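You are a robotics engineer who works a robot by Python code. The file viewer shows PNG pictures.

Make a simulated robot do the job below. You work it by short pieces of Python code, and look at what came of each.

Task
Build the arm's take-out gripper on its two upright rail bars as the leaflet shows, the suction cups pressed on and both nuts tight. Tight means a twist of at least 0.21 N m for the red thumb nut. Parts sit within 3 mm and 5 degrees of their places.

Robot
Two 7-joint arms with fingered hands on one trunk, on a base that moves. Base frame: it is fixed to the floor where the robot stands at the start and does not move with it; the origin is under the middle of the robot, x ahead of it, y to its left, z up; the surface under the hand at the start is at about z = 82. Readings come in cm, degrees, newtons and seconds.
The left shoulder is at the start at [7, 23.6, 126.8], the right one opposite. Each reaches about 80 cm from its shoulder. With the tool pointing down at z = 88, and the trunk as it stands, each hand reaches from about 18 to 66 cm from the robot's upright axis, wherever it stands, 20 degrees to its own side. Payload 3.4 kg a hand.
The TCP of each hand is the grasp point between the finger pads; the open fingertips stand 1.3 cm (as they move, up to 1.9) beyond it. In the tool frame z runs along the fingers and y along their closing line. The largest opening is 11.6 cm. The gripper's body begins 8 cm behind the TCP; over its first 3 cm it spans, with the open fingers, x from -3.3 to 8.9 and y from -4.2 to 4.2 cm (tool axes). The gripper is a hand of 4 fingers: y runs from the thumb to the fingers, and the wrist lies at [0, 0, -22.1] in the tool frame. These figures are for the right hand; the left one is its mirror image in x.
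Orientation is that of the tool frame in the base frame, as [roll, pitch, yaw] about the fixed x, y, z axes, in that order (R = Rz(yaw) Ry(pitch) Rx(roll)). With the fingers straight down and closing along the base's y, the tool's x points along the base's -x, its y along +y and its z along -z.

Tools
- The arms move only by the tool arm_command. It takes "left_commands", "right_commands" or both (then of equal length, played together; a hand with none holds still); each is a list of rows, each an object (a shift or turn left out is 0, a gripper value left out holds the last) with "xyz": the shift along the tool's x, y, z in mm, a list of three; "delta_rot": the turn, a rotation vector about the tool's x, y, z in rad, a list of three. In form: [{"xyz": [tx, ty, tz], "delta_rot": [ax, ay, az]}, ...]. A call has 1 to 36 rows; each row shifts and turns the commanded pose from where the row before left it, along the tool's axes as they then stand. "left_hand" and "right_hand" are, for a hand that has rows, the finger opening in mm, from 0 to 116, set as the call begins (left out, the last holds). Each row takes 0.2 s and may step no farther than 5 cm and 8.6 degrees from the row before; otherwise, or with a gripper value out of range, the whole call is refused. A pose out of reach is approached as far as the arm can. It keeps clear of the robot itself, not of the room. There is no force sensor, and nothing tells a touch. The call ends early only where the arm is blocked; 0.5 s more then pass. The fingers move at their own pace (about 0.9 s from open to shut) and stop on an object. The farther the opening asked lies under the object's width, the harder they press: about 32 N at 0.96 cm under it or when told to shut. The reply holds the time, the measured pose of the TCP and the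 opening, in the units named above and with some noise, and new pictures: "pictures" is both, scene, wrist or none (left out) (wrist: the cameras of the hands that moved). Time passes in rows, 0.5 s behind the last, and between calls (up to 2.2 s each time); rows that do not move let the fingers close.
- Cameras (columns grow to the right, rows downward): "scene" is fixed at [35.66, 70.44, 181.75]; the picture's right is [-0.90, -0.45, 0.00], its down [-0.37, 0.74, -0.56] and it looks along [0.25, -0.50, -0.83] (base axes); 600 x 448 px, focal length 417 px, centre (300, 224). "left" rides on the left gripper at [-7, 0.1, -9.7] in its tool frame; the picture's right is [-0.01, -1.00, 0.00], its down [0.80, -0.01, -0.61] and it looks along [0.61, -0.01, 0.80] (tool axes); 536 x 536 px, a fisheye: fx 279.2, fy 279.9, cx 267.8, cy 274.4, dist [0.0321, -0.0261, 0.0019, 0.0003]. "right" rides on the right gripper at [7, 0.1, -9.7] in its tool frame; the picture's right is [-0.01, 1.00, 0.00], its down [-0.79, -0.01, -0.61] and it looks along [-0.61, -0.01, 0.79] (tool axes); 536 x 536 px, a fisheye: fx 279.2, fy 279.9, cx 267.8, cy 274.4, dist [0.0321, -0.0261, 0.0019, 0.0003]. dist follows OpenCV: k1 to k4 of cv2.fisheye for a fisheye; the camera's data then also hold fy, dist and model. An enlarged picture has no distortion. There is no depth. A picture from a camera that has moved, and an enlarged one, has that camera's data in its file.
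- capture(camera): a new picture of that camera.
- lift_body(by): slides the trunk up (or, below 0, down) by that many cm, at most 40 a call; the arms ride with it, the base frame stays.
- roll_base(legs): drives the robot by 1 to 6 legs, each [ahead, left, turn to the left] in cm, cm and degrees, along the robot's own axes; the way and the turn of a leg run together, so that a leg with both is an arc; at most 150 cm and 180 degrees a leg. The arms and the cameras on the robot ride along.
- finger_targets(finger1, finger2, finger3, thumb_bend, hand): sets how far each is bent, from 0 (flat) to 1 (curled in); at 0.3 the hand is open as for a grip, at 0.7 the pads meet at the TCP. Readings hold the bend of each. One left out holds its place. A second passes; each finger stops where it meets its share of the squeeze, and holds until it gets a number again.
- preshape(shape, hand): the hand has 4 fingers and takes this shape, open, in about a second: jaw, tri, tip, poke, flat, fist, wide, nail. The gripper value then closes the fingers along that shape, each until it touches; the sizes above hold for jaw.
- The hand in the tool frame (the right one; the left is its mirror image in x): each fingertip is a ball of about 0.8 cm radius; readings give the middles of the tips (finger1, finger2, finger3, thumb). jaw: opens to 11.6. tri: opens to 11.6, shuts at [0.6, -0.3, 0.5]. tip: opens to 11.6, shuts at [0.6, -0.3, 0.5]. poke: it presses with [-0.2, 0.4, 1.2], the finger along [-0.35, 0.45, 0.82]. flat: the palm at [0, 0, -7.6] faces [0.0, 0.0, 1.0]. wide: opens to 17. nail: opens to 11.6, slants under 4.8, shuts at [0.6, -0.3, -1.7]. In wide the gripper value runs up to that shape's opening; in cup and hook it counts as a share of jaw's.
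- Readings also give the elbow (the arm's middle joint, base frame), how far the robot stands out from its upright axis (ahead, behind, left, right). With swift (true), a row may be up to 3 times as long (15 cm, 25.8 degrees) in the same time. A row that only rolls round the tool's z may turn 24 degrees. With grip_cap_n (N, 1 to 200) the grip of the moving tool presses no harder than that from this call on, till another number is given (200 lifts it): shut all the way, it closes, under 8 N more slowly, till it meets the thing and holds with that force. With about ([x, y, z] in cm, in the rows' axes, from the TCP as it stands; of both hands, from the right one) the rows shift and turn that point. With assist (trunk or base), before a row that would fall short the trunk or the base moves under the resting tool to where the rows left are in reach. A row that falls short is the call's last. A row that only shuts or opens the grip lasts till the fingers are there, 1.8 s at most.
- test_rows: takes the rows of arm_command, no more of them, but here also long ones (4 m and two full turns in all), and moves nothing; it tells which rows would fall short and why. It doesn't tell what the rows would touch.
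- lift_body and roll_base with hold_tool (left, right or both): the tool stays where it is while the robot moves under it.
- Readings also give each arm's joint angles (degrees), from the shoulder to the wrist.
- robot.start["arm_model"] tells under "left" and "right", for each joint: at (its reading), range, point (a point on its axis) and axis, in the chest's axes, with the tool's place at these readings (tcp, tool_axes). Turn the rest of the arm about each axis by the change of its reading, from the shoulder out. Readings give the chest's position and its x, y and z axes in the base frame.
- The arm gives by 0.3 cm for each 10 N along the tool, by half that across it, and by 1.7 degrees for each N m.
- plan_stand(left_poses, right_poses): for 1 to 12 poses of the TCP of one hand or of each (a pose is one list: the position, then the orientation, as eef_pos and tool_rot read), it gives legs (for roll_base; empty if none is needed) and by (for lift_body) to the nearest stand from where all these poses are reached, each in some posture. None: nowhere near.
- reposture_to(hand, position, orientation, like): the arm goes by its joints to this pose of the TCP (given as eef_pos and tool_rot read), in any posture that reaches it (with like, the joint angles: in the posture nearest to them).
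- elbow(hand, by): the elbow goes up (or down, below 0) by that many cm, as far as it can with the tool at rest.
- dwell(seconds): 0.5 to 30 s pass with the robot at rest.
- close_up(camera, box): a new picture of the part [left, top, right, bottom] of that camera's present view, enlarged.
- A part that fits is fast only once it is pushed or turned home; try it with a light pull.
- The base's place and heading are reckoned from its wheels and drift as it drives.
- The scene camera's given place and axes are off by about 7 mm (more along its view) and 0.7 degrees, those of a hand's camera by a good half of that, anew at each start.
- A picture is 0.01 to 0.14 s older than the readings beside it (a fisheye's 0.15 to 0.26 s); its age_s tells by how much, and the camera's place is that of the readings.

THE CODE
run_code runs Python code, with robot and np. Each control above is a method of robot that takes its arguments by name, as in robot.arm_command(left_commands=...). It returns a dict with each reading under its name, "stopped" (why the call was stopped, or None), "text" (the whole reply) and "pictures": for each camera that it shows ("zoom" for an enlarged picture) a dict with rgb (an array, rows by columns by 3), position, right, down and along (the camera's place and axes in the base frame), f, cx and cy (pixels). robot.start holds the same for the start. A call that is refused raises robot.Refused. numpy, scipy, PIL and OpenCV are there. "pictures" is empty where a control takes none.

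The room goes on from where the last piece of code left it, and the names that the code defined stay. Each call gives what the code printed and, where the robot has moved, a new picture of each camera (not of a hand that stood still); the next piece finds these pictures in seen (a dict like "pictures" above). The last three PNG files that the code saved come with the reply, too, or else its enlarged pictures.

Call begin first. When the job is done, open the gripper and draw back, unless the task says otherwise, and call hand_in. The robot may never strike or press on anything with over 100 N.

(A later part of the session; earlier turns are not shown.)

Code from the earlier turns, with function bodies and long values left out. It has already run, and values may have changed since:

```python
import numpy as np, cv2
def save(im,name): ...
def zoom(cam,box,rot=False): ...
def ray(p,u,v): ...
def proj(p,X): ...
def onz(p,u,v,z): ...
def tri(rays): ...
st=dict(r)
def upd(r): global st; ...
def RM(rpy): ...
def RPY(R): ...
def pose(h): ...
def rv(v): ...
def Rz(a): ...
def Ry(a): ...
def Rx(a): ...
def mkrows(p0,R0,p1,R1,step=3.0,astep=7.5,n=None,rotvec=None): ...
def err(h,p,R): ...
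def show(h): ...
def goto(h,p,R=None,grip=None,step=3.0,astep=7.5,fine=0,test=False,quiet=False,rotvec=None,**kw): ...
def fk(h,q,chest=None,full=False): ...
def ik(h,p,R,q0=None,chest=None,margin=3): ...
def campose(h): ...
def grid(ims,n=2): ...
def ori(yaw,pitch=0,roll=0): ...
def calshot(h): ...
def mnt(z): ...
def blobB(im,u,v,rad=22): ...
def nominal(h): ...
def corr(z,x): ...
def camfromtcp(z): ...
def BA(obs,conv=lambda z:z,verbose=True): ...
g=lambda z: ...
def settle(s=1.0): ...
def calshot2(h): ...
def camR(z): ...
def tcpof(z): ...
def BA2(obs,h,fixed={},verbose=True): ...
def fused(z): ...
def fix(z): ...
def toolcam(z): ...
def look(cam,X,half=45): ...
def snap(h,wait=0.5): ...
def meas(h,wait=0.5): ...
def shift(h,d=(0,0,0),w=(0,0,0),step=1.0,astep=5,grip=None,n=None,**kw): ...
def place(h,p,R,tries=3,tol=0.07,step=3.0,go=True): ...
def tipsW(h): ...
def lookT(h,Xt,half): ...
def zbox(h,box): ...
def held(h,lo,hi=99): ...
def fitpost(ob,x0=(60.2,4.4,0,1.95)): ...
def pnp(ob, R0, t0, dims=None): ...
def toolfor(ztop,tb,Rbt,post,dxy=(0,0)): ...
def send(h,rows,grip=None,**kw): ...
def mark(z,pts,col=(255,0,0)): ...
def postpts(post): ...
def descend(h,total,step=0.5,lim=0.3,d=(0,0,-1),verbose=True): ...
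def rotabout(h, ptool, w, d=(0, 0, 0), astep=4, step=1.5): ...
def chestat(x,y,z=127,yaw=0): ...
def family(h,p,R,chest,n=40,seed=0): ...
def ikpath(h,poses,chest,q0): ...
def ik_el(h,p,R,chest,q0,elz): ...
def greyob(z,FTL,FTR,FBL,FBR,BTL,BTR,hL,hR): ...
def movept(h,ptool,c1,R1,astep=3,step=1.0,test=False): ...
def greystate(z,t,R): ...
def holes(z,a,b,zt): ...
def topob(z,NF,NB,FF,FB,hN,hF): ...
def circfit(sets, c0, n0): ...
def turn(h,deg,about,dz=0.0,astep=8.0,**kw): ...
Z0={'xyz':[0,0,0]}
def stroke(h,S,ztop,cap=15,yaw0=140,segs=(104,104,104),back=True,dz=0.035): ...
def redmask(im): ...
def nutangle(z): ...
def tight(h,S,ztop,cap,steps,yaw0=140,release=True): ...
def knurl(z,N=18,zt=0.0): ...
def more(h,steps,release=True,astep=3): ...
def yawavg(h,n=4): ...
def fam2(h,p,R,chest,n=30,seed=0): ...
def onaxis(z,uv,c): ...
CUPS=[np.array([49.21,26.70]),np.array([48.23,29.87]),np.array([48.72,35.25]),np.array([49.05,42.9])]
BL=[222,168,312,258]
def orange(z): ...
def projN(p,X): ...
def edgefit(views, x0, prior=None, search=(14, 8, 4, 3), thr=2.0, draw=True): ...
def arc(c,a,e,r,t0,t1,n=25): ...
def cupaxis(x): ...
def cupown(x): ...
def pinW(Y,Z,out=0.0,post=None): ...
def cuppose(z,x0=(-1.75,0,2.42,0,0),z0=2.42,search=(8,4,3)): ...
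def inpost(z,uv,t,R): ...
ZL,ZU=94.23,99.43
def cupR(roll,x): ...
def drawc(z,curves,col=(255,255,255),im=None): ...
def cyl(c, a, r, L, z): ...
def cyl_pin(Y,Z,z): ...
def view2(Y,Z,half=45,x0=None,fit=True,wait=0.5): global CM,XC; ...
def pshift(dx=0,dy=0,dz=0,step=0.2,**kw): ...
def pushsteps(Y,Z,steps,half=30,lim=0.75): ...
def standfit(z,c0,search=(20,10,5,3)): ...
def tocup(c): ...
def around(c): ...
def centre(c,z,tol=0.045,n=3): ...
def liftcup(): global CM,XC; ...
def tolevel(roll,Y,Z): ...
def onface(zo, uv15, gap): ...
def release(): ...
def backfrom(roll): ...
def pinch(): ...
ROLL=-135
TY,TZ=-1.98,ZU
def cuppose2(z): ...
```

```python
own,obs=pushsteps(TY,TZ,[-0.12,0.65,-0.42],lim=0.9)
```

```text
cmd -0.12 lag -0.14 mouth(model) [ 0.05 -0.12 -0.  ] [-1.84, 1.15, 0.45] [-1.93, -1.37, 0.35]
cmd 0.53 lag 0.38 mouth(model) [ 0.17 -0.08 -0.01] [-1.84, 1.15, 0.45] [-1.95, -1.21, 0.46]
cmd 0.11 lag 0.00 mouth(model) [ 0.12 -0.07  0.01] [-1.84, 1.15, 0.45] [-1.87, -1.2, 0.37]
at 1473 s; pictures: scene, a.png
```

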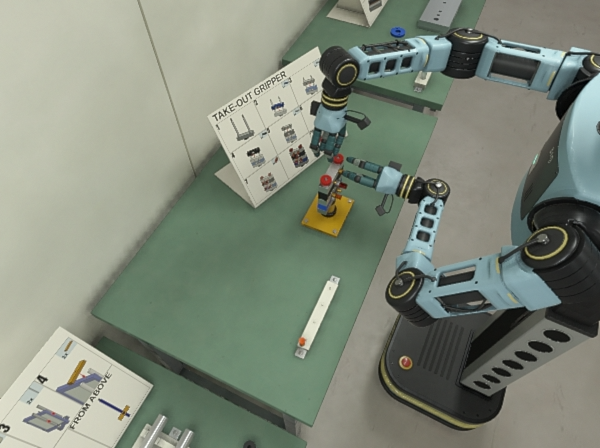

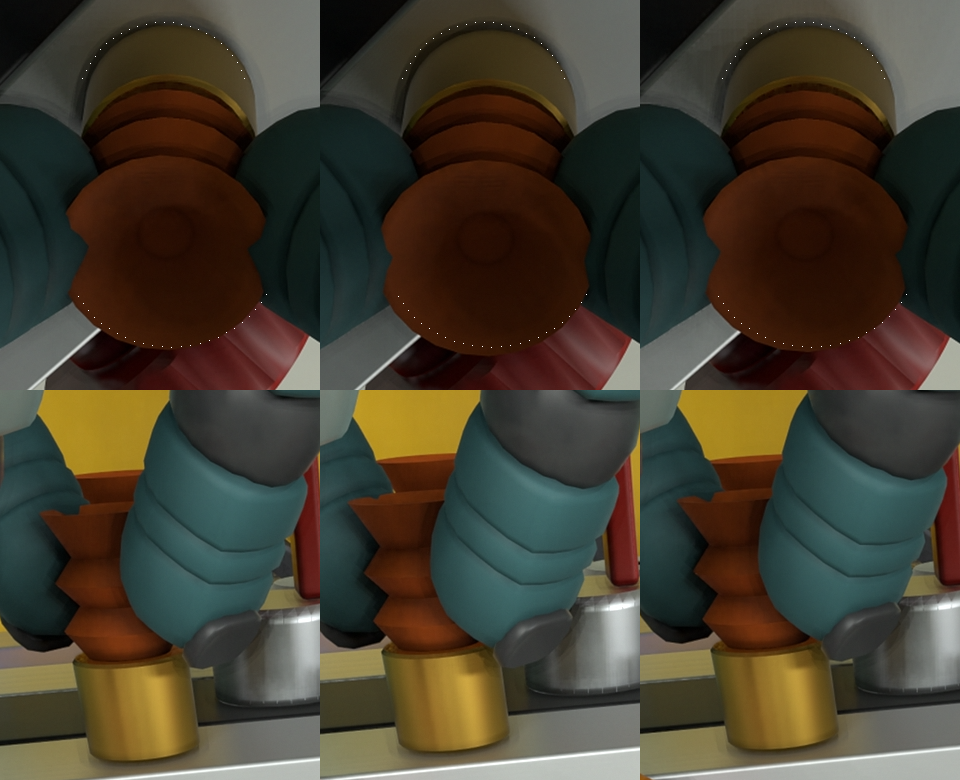

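```python
ims=release()
backfrom(ROLL);show('left')
c,im1=tocup(CUPS[3])
save(grid(ims+[im1],2),'a.png')
```

```text
goto left err [-0.14  0.01 -0.24] [-0.195 -0.149  0.141] q [31.3, 25.9, -95.9, 108.5, -60.6, -92.5, -36.1] w 2.01
left [49.48, 7.07, 97.09] [-90.1, 0.0, -88.0] w 2.01 q [37.7, 24.7, -102.7, 108.2, -56.1, -97.5, -77.8] elb [28.31, 35.13, 106.15] chest [6.52, 2.94, 126.97]
goto left err [ 0.05 -0.11 -0.19] [-0.003  0.1   -0.   ] q [39.0, 37.1, -103.2, 115.9, -57.3, -94.4, -74.4] w 2.01
goto left err [-0.007  0.127 -0.11 ] [ 0.214 -0.063 -0.3  ] q [65.8, 77.3, -76.0, 106.1, 82.3, -82.1, -141.5] w 2.56
place left err [ 0.079 -0.012 -0.108] [-0.245 -0.046 -0.127] q [60.3, 72.9, -82.7, 99.6, 77.2, -70.7, -141.8]
cup at [49.074 42.806] res 0.33 in tool [-1.663 -0.086  3.415]
at 1491 s; pictures: scene, left, a.png
```

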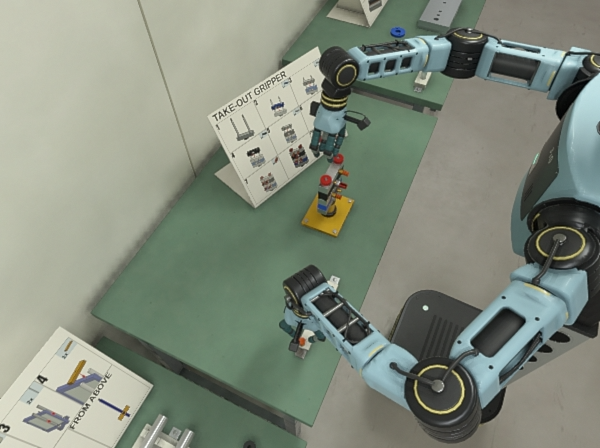

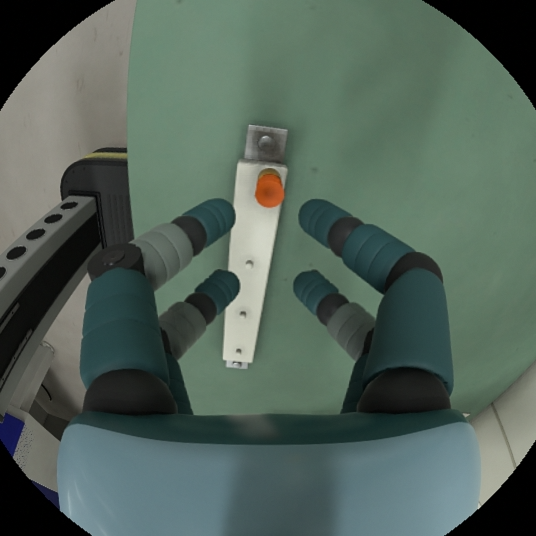

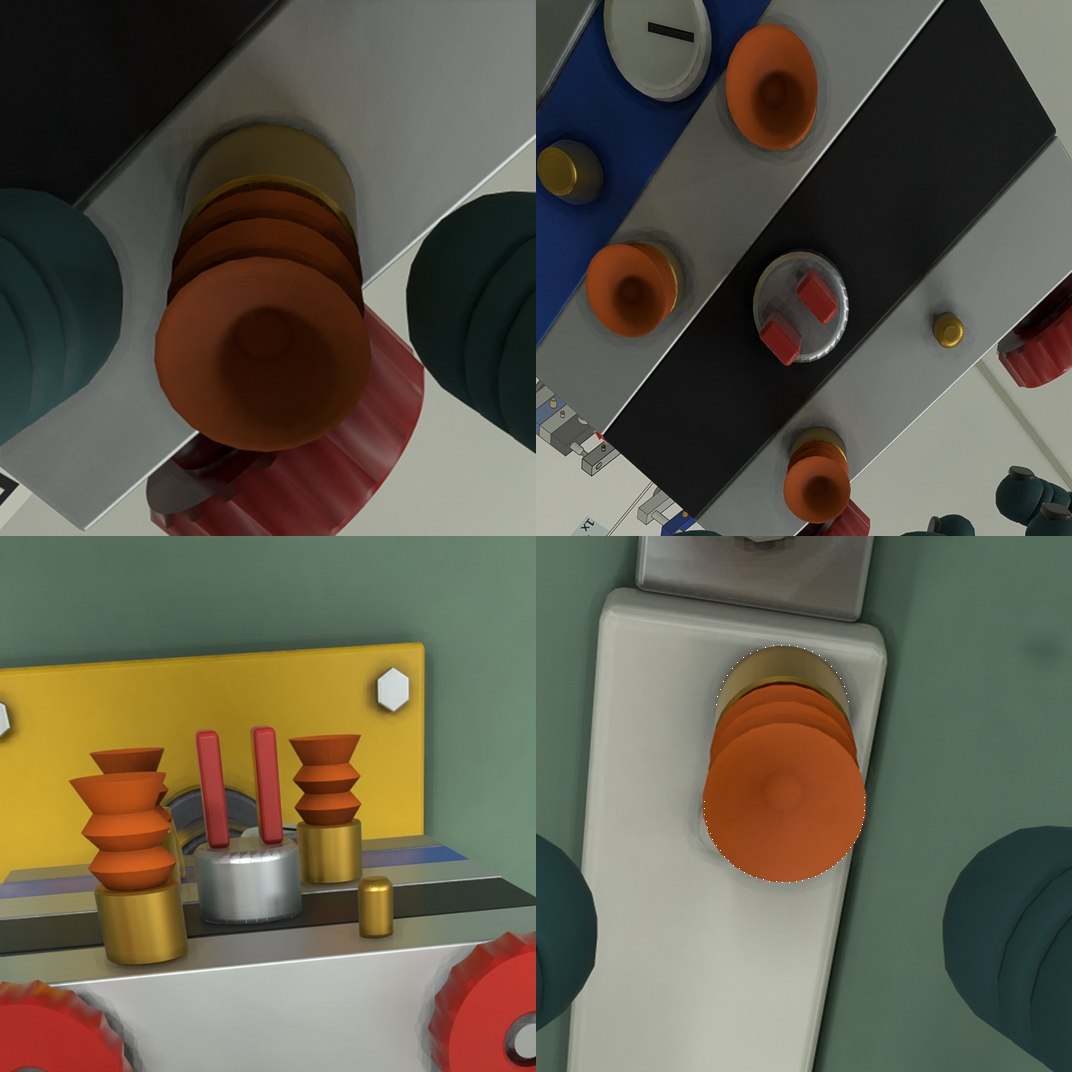

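```python
c,z,ims=around(c)
c,z,im=centre(c,z,tol=0.07)
def pinch():
    send('left',[Z0]*3,grip=19,grip_cap_n=20);settle(0.5)
    z1=zbox('left',BL)
    send('left',[Z0],grip=0,grip_cap_n=6);settle(2.5)
    z2=zbox('left',BL);print(st['left_fingertips'],st['left_grip_width'])
    send('left',[Z0],grip=0,grip_cap_n=20);settle(1.5)
    z3=zbox('left',BL);print(st['left_fingertips'],st['left_grip_width'])
    return [z1,z2,z3]
t=z['R'].T@(np.r_[c,85.7]-z['P']);print(t)
if np.abs(t-[-1.8,0.02,-0.15]).max()<0.13:
    save(grid(pinch(),3),'a.png')
else: save(grid(ims+im,3),'a.png')
```

```text
place left err [-0.076 -0.004 -0.002] [ 0.371  0.113 -0.133] q [58.6, 71.5, -83.2, 97.6, 76.7, -68.3, -142.1]
cup at [49.144 42.91 ] res 0.29 in tool [-1.911 -0.014  1.689]
place left err [ 0.051 -0.015 -0.001] [-0.054 -0.362 -0.091] q [57.0, 69.5, -83.9, 94.8, 75.7, -66.6, -142.5]
cup at [49.078 42.882] res 0.49 in tool [-1.761  0.02  -0.145]
[-1.761  0.02  -0.145]
[[-1.92, 1.26, 0.48], [1.84, 0.62, 0.34], [1.93, -0.67, 0.46], [-1.96, -1.23, 0.4]] 0.65
[[-1.92, 1.26, 0.48], [1.93, 0.5, 0.37], [1.91, -0.52, 0.24], [-1.93, -1.05, 0.34]] 0.63
at 1504 s; pictures: scene, left, a.png
```

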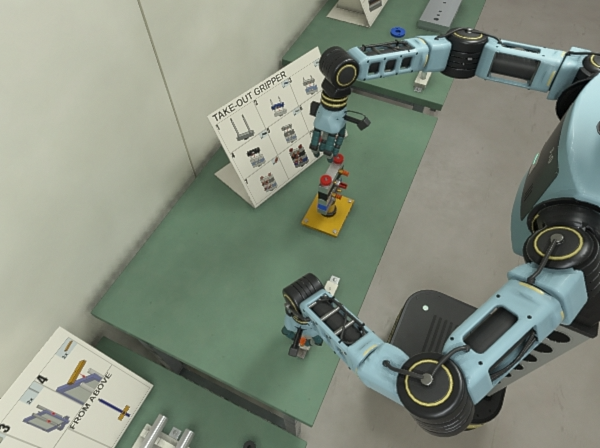

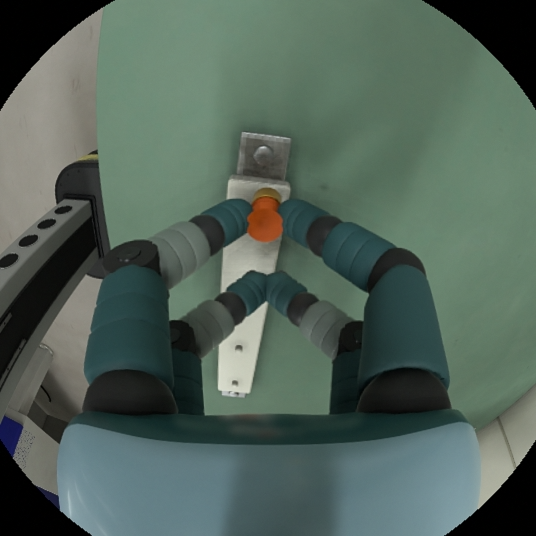

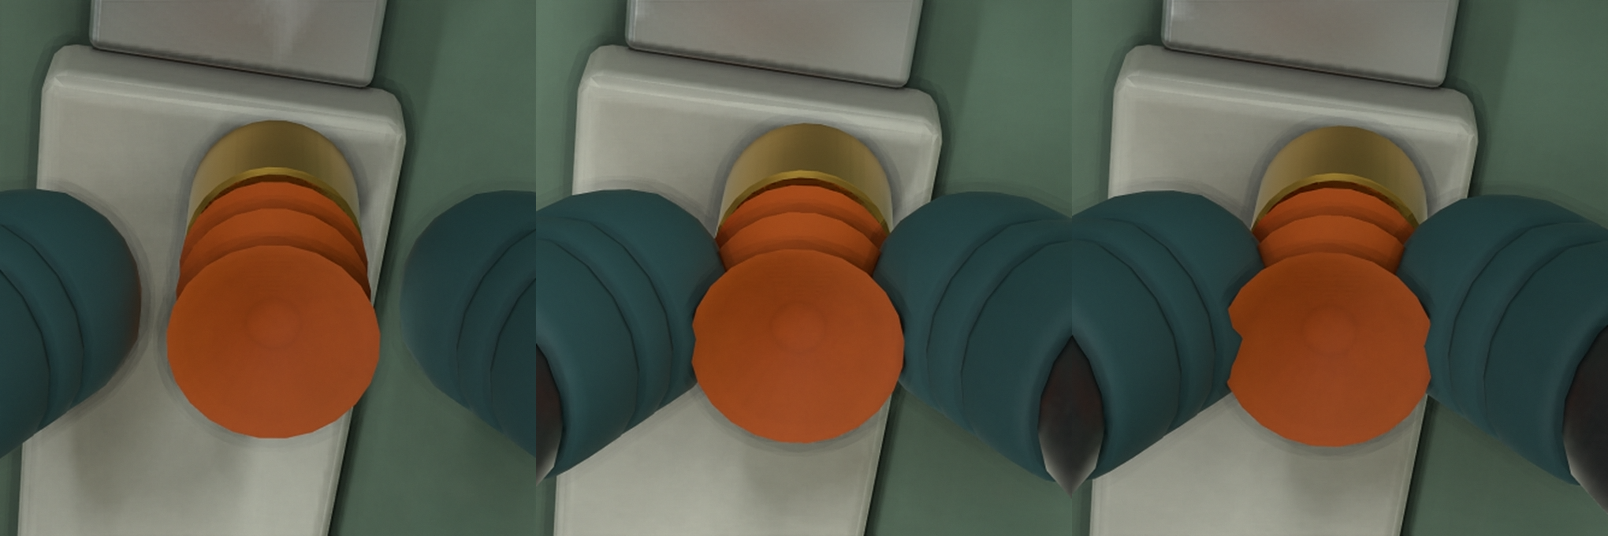

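```python
ims=liftcup()
ROLL=135;TY,TZ=2.0,ZU
tolevel(ROLL,TY,TZ)
settle(0.5)
zo=zbox('left',BL);XC,im=cuppose(zo,cuppose2(zo));CM=XC[:3].copy()
save(grid(ims+[im],3),'a.png')
```

```text
[[-1.83, 1.27, 0.37], [1.93, 0.5, 0.37], [1.91, -0.52, 0.24], [-1.93, -1.05, 0.34]]
cup mouth in tool [-1.719  0.043  2.42   0.031 -1.854] res 0.20
goto left err [0.19 0.11 0.07] [ 0.029  0.411 -0.1  ] q [71.8, 65.1, -79.0, 112.9, 80.4, -87.4, -122.8] w 0.64
goto left err [-0.27 -0.06 -0.25] [ 0.204 -0.093 -0.2  ] q [45.4, 37.7, -109.5, 116.7, -53.6, -97.4, -70.9] w 0.64
goto left err [-0.15  0.06  0.24] [-0.5   -0.016  0.3  ] q [41.5, 23.3, -107.0, 107.1, -53.1, -100.1, -75.6] w 0.64
left [49.27, 6.95, 96.97] [89.5, -45.5, 92.3] w 0.64 q [24.5, 25.8, -90.1, 107.6, -65.9, -88.4, 52.0] elb [23.75, 36.02, 103.35] chest [6.47, 2.85, 126.92]
[[-1.89, 1.25, 0.38], [1.93, 0.5, 0.37], [1.91, -0.52, 0.24], [-1.93, -1.05, 0.34]]
goto left err [ 0.042 -0.01   0.031] [ 0.213 -0.363  0.137] q [26.0, 28.8, -88.1, 114.9, -64.2, -87.5, 47.8] w 0.64
cup mouth in tool [-1.732  0.074  2.42  -0.367 -0.68 ] res 0.19
at 1522 s; pictures: scene, left, a.png
```

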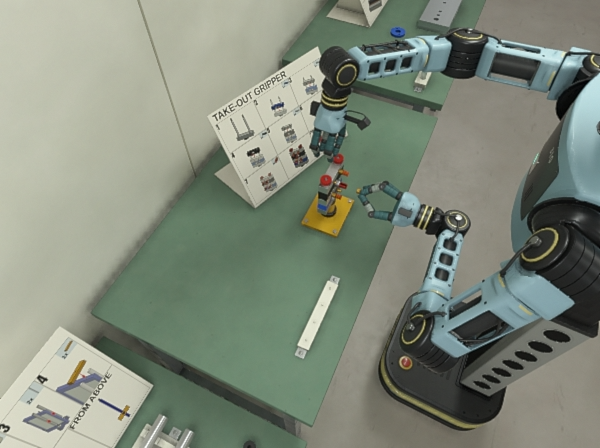

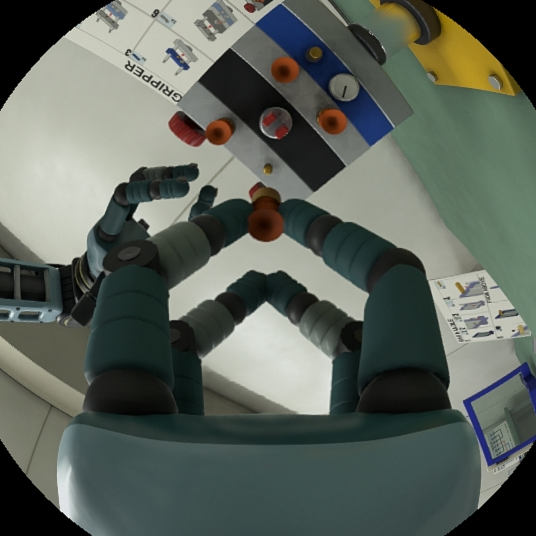

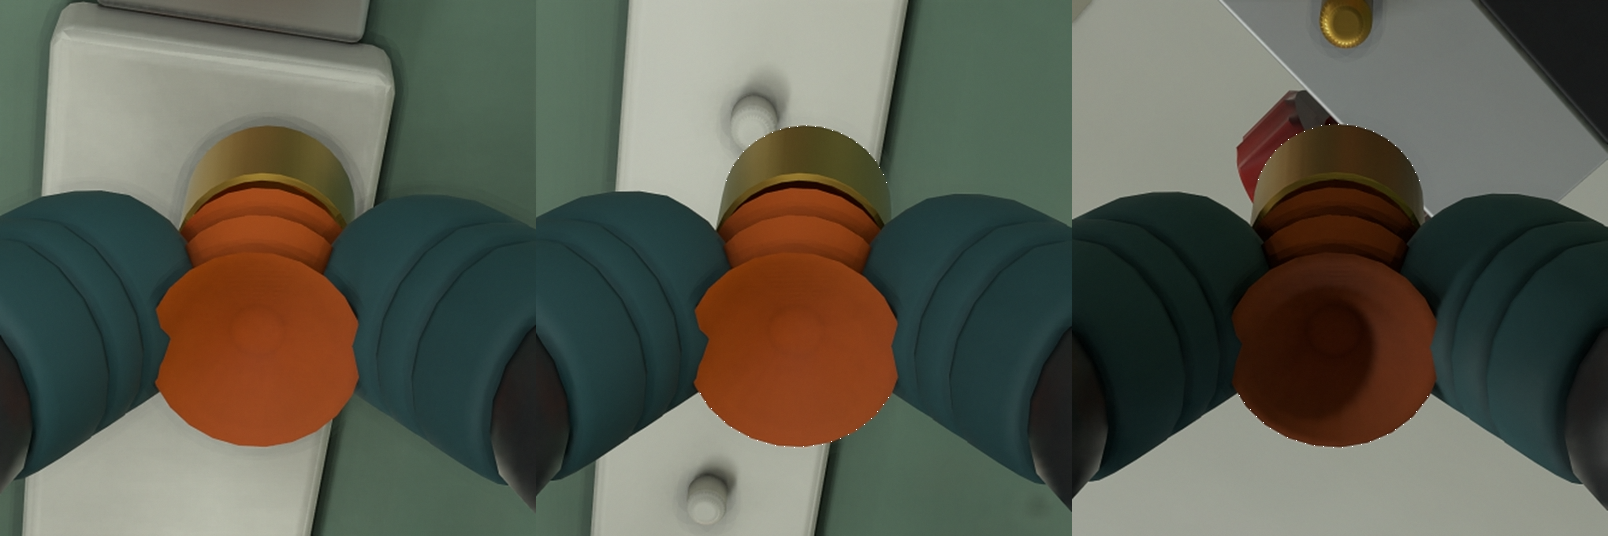

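```python
R=cupR(ROLL,XC)
goto('left',pinW(TY,TZ,3.5)-R@CM,R,step=0.7)
place('left',pinW(TY,TZ,1.95)-R@CM,R,step=0.4,tries=1,tol=0.1)
zo,zr=view2(TY,TZ)
```

```text
goto left err [-0.293  0.013 -0.049] [ 0.191  0.118 -0.023] q [29.1, 27.4, -85.8, 111.2, -60.3, -85.4, 48.7] w 0.64
place left err [-0.025  0.009 -0.046] [0.237 0.042 0.066] q [29.8, 27.0, -84.6, 109.8, -59.1, -83.9, 48.9]
cup mouth in tool [-1.732  0.073  2.42  -0.377 -0.694] res 0.23
mouth from pin foot (post axes) [-1.926 -0.016  0.053] axis err deg [-0.06  0.02] [-1.89, 1.25, 0.38] [-1.93, -1.05, 0.34]
at 1528 s; pictures: scene, left, a.png
```

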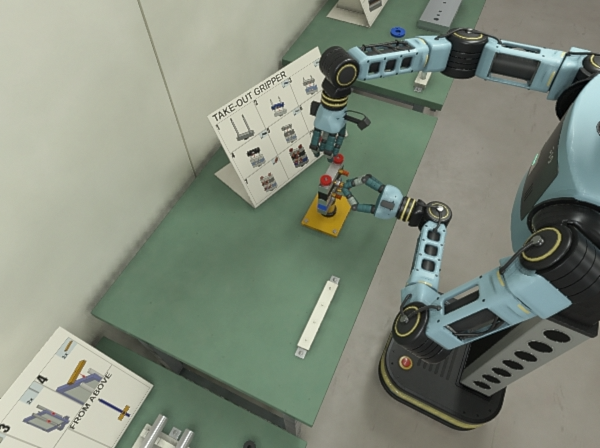

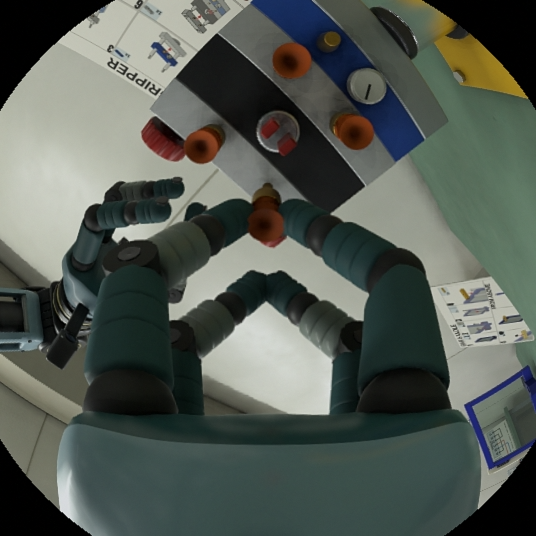

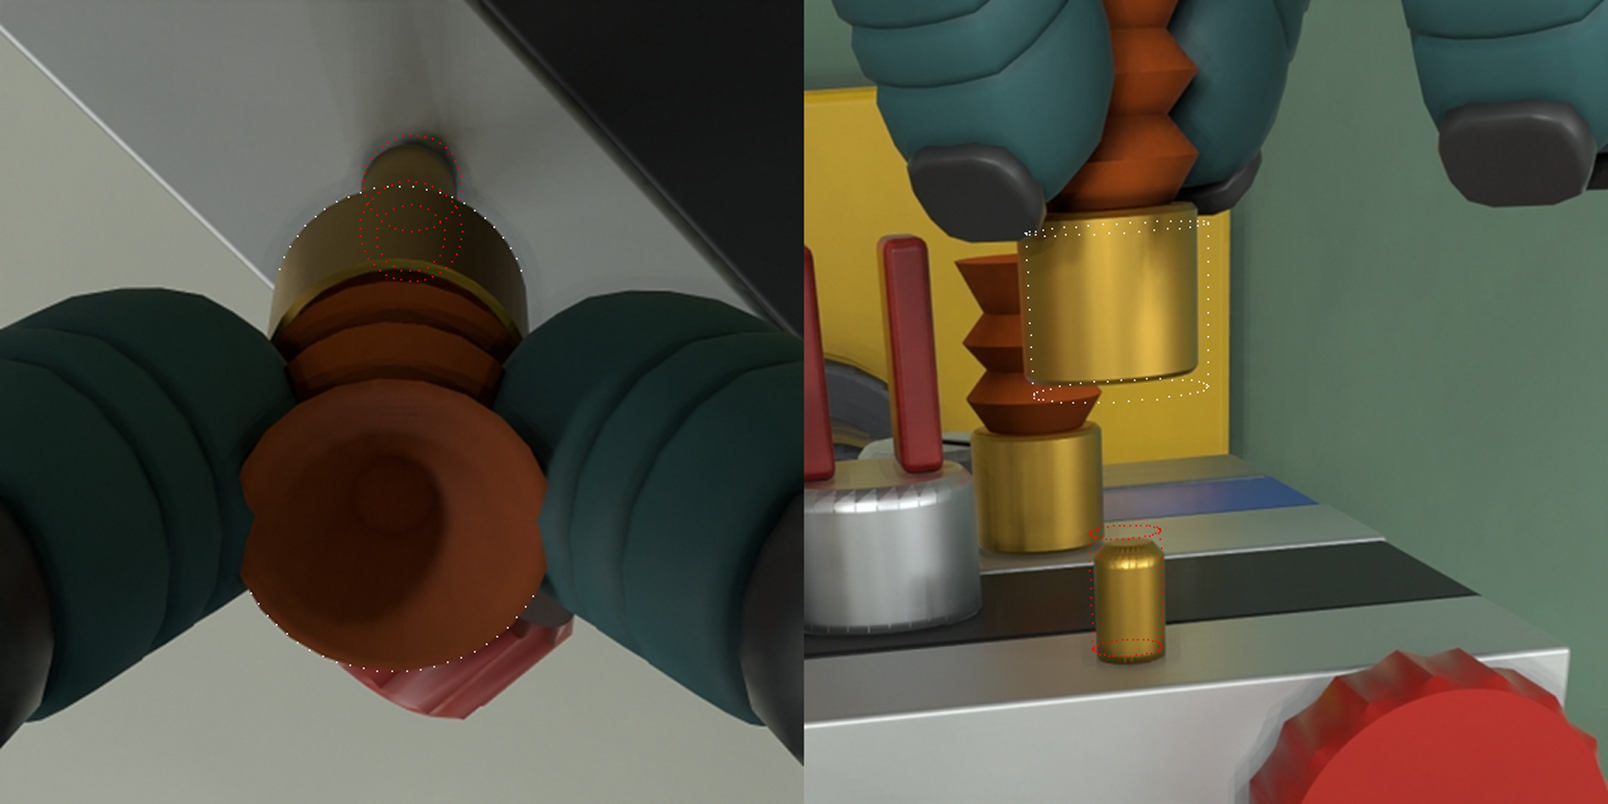

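```python
pshift(0.85,0.09,0.03)
zo,zr=view2(TY,TZ,wait=0.7)
```

```text
cup mouth in tool [-1.739  0.058  2.42  -0.229  0.743] res 0.24
mouth from pin foot (post axes) [-1.208  0.172  0.013] axis err deg [-0.91  1.1 ] [-1.89, 1.25, 0.38] [-1.98, -1.26, 0.49]
at 1530 s; pictures: scene, left, a.png
```

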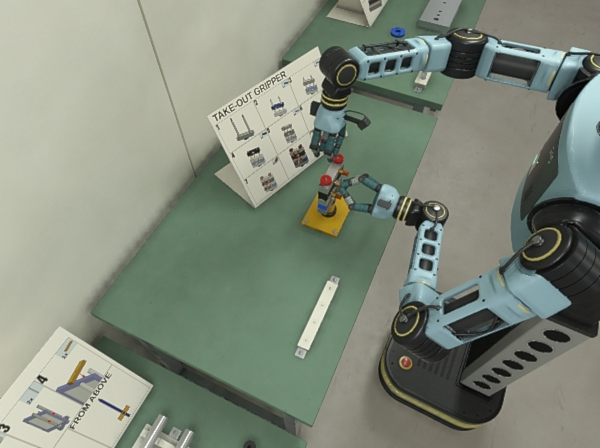

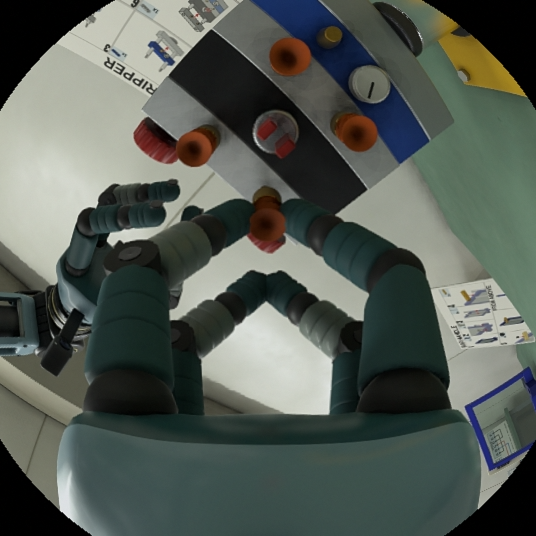

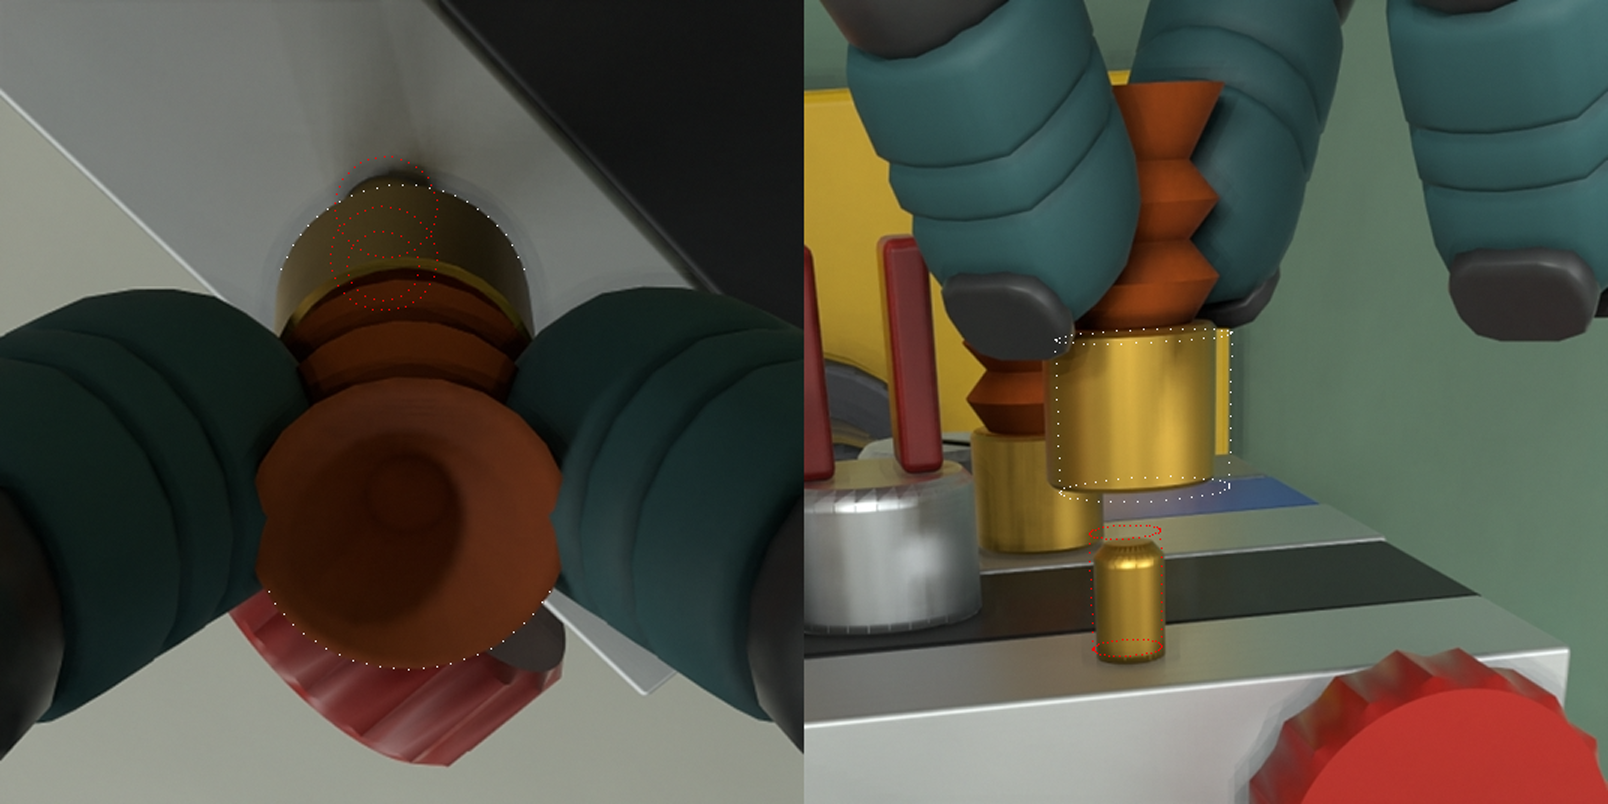

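```python
pshift(0.25,-0.04,0.07)
own,obs=pushsteps(TY,TZ,[0.25,0.25,0.2],lim=0.25)
```

```text
cmd 0.25 lag -0.10 mouth(model) [-0.71  0.05  0.07] [-1.89, 1.25, 0.38] [-1.98, -1.26, 0.49]
cmd 0.50 lag -0.10 mouth(model) [-0.46  0.06  0.06] [-1.89, 1.25, 0.38] [-1.92, -1.22, 0.41]
cmd 0.70 lag -0.12 mouth(model) [-0.24  0.02  0.12] [-1.89, 1.25, 0.38] [-1.92, -1.22, 0.41]
at 1535 s; pictures: scene, left, a.png
```

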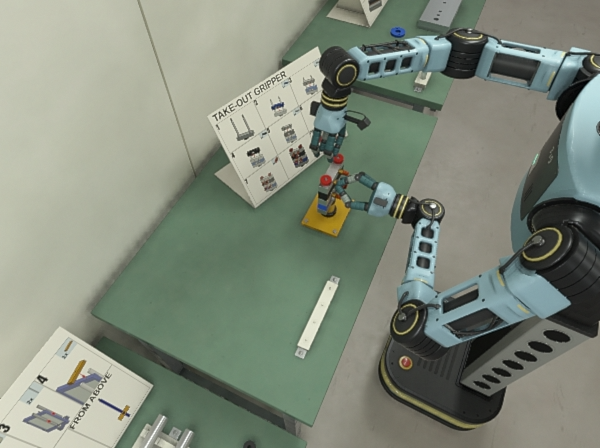

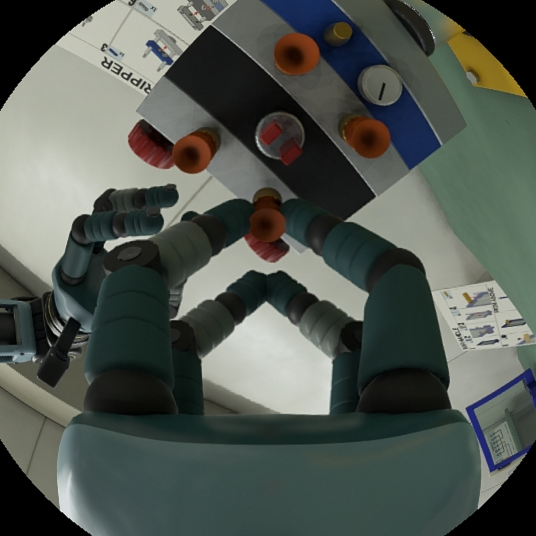

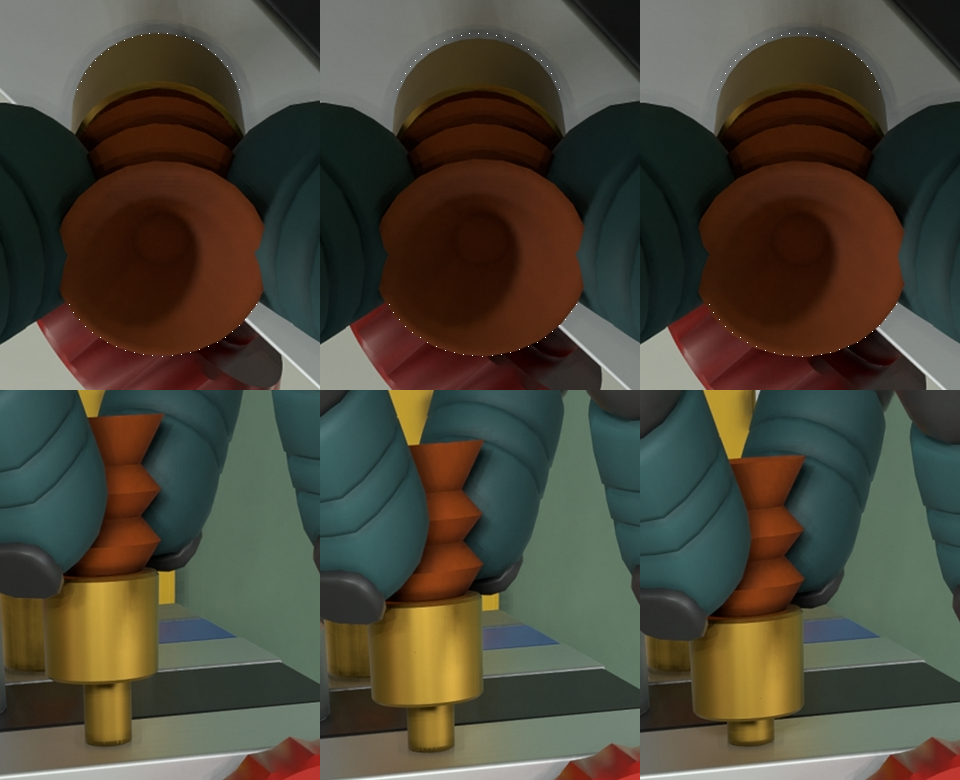

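```python
own,obs=pushsteps(TY,TZ,[0.3,0.3,0.3,-0.5,-0.15,-0.12],lim=0.7)
save(grid([drawc(toolcam(z),cupown(XC))[90:480,130:420] for z in own]+[z['rgb'][80:470,110:400] for z in obs],len(own)),'a.png')
```

```text
cmd 0.30 lag 0.08 mouth(model) [-0.02  0.14  0.23] [-1.89, 1.25, 0.38] [-1.92, -1.22, 0.41]
cmd 0.60 lag 0.25 mouth(model) [0.1  0.03 0.13] [-1.89, 1.25, 0.38] [-1.92, -1.22, 0.41]
cmd 0.90 lag 0.47 mouth(model) [0.18 0.03 0.09] [-1.89, 1.25, 0.38] [-1.92, -1.22, 0.41]
cmd 0.40 lag 0.06 mouth(model) [0.1  0.1  0.13] [-1.89, 1.25, 0.38] [-1.92, -1.22, 0.41]
cmd 0.25 lag -0.06 mouth(model) [0.07 0.09 0.12] [-1.89, 1.25, 0.38] [-1.92, -1.22, 0.41]
cmd 0.13 lag -0.13 mouth(model) [0.03 0.02 0.11] [-1.89, 1.25, 0.38] [-1.92, -1.22, 0.41]
at 1543 s; pictures: scene, left, a.png
```

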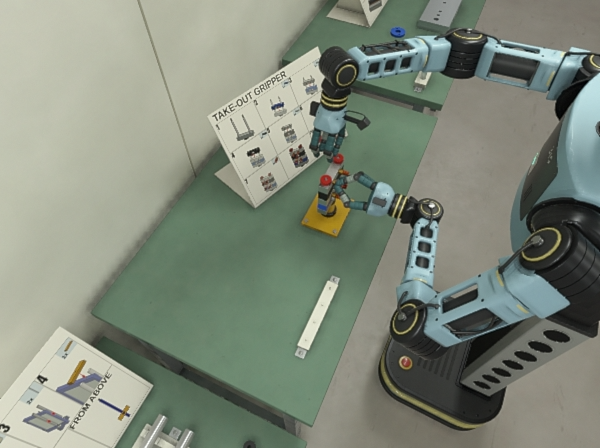

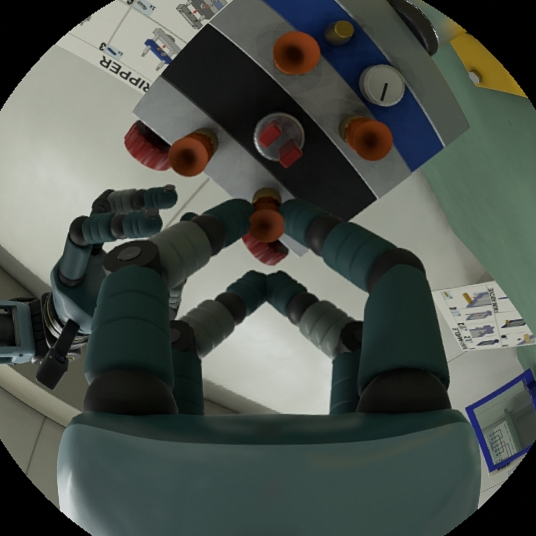

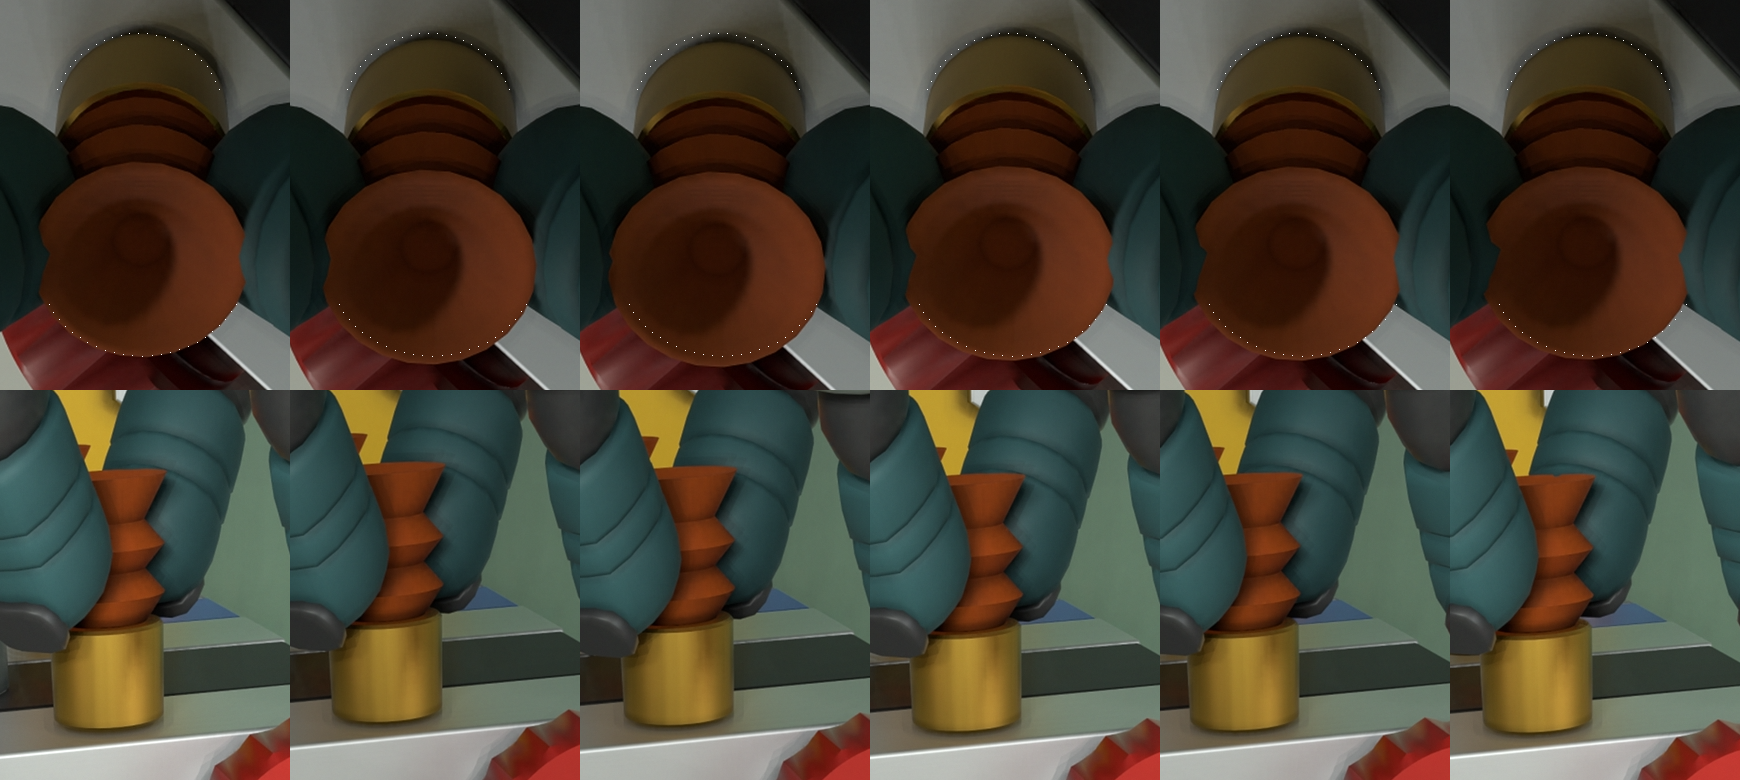

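```python
own,obs=pushsteps(TY,TZ,[-0.1,0.68,-0.42],lim=0.9)
ims=release()
save(grid([obs[0],obs[2]]+ims,3),'a.png')
```

```text
cmd -0.10 lag -0.09 mouth(model) [0.02 0.01 0.11] [-1.89, 1.25, 0.38] [-1.92, -1.22, 0.41]
cmd 0.58 lag 0.46 mouth(model) [0.13 0.02 0.06] [-1.89, 1.25, 0.38] [-1.92, -1.22, 0.41]
cmd 0.16 lag 0.20 mouth(model) [-0.02  0.05  0.05] [-1.89, 1.25, 0.38] [-1.92, -1.22, 0.41]
at 1553 s; pictures: scene, left, a.png
```

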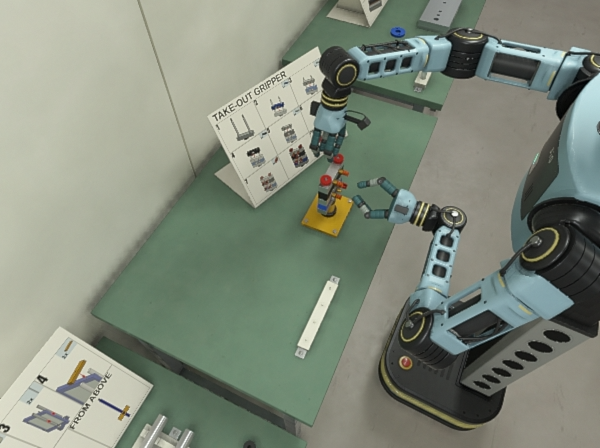

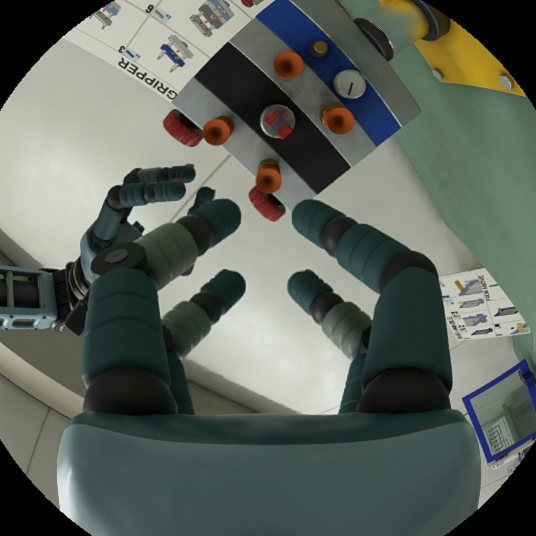

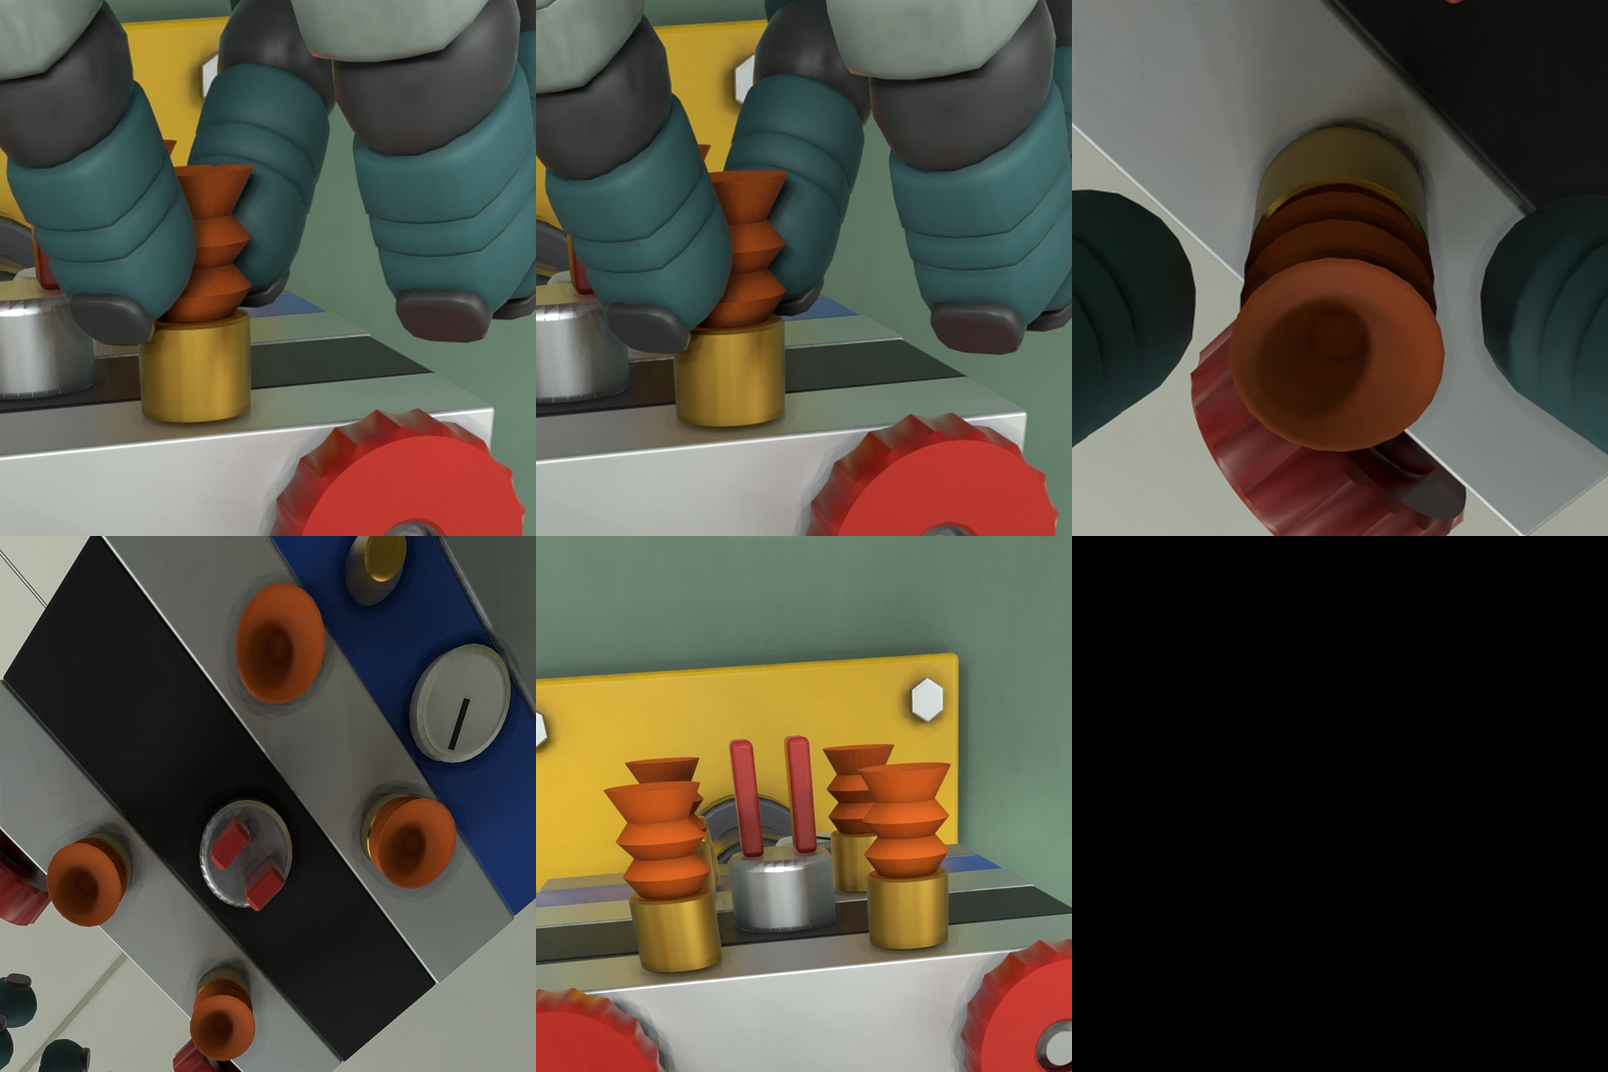

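```python
goto('left',[46,4.2,101],ori(2,90,135),step=1.5)
turn('left',45,[0,0,0],0,astep=8);settle(0.6)
f1=look('left',pinW(0,96,0.5),half=95)
goto('right',[65.6,-3,107],Rx(30)@ori(0),step=1.0,astep=5);settle(0.6)
t1=look('right',pinW(0,97,1.0),half=60)
zl=snap('left',0)
print(proj(zl,[78,-14,92]))
f2=look('left',[76,-12,90],half=70)
save(grid([f1['rgb'][::-1,::-1],t1,f2['rgb'][::-1,::-1]],3),'a.png')
```

```text
goto left err [ 0.04  0.09 -0.05] [-0.   0.  -0.1] q [23.3, 21.3, -91.2, 114.2, -67.5, -94.0, 42.8] w 2.1
goto right err [-0.04 -0.26  0.11] [-0.2  0.2 -0.2] q [76.3, 22.9, -66.0, 62.1, 94.3, -82.1, -54.8] w 0.96
[133.028  90.967]
at 1560 s; pictures: scene, right, left, a.png
```

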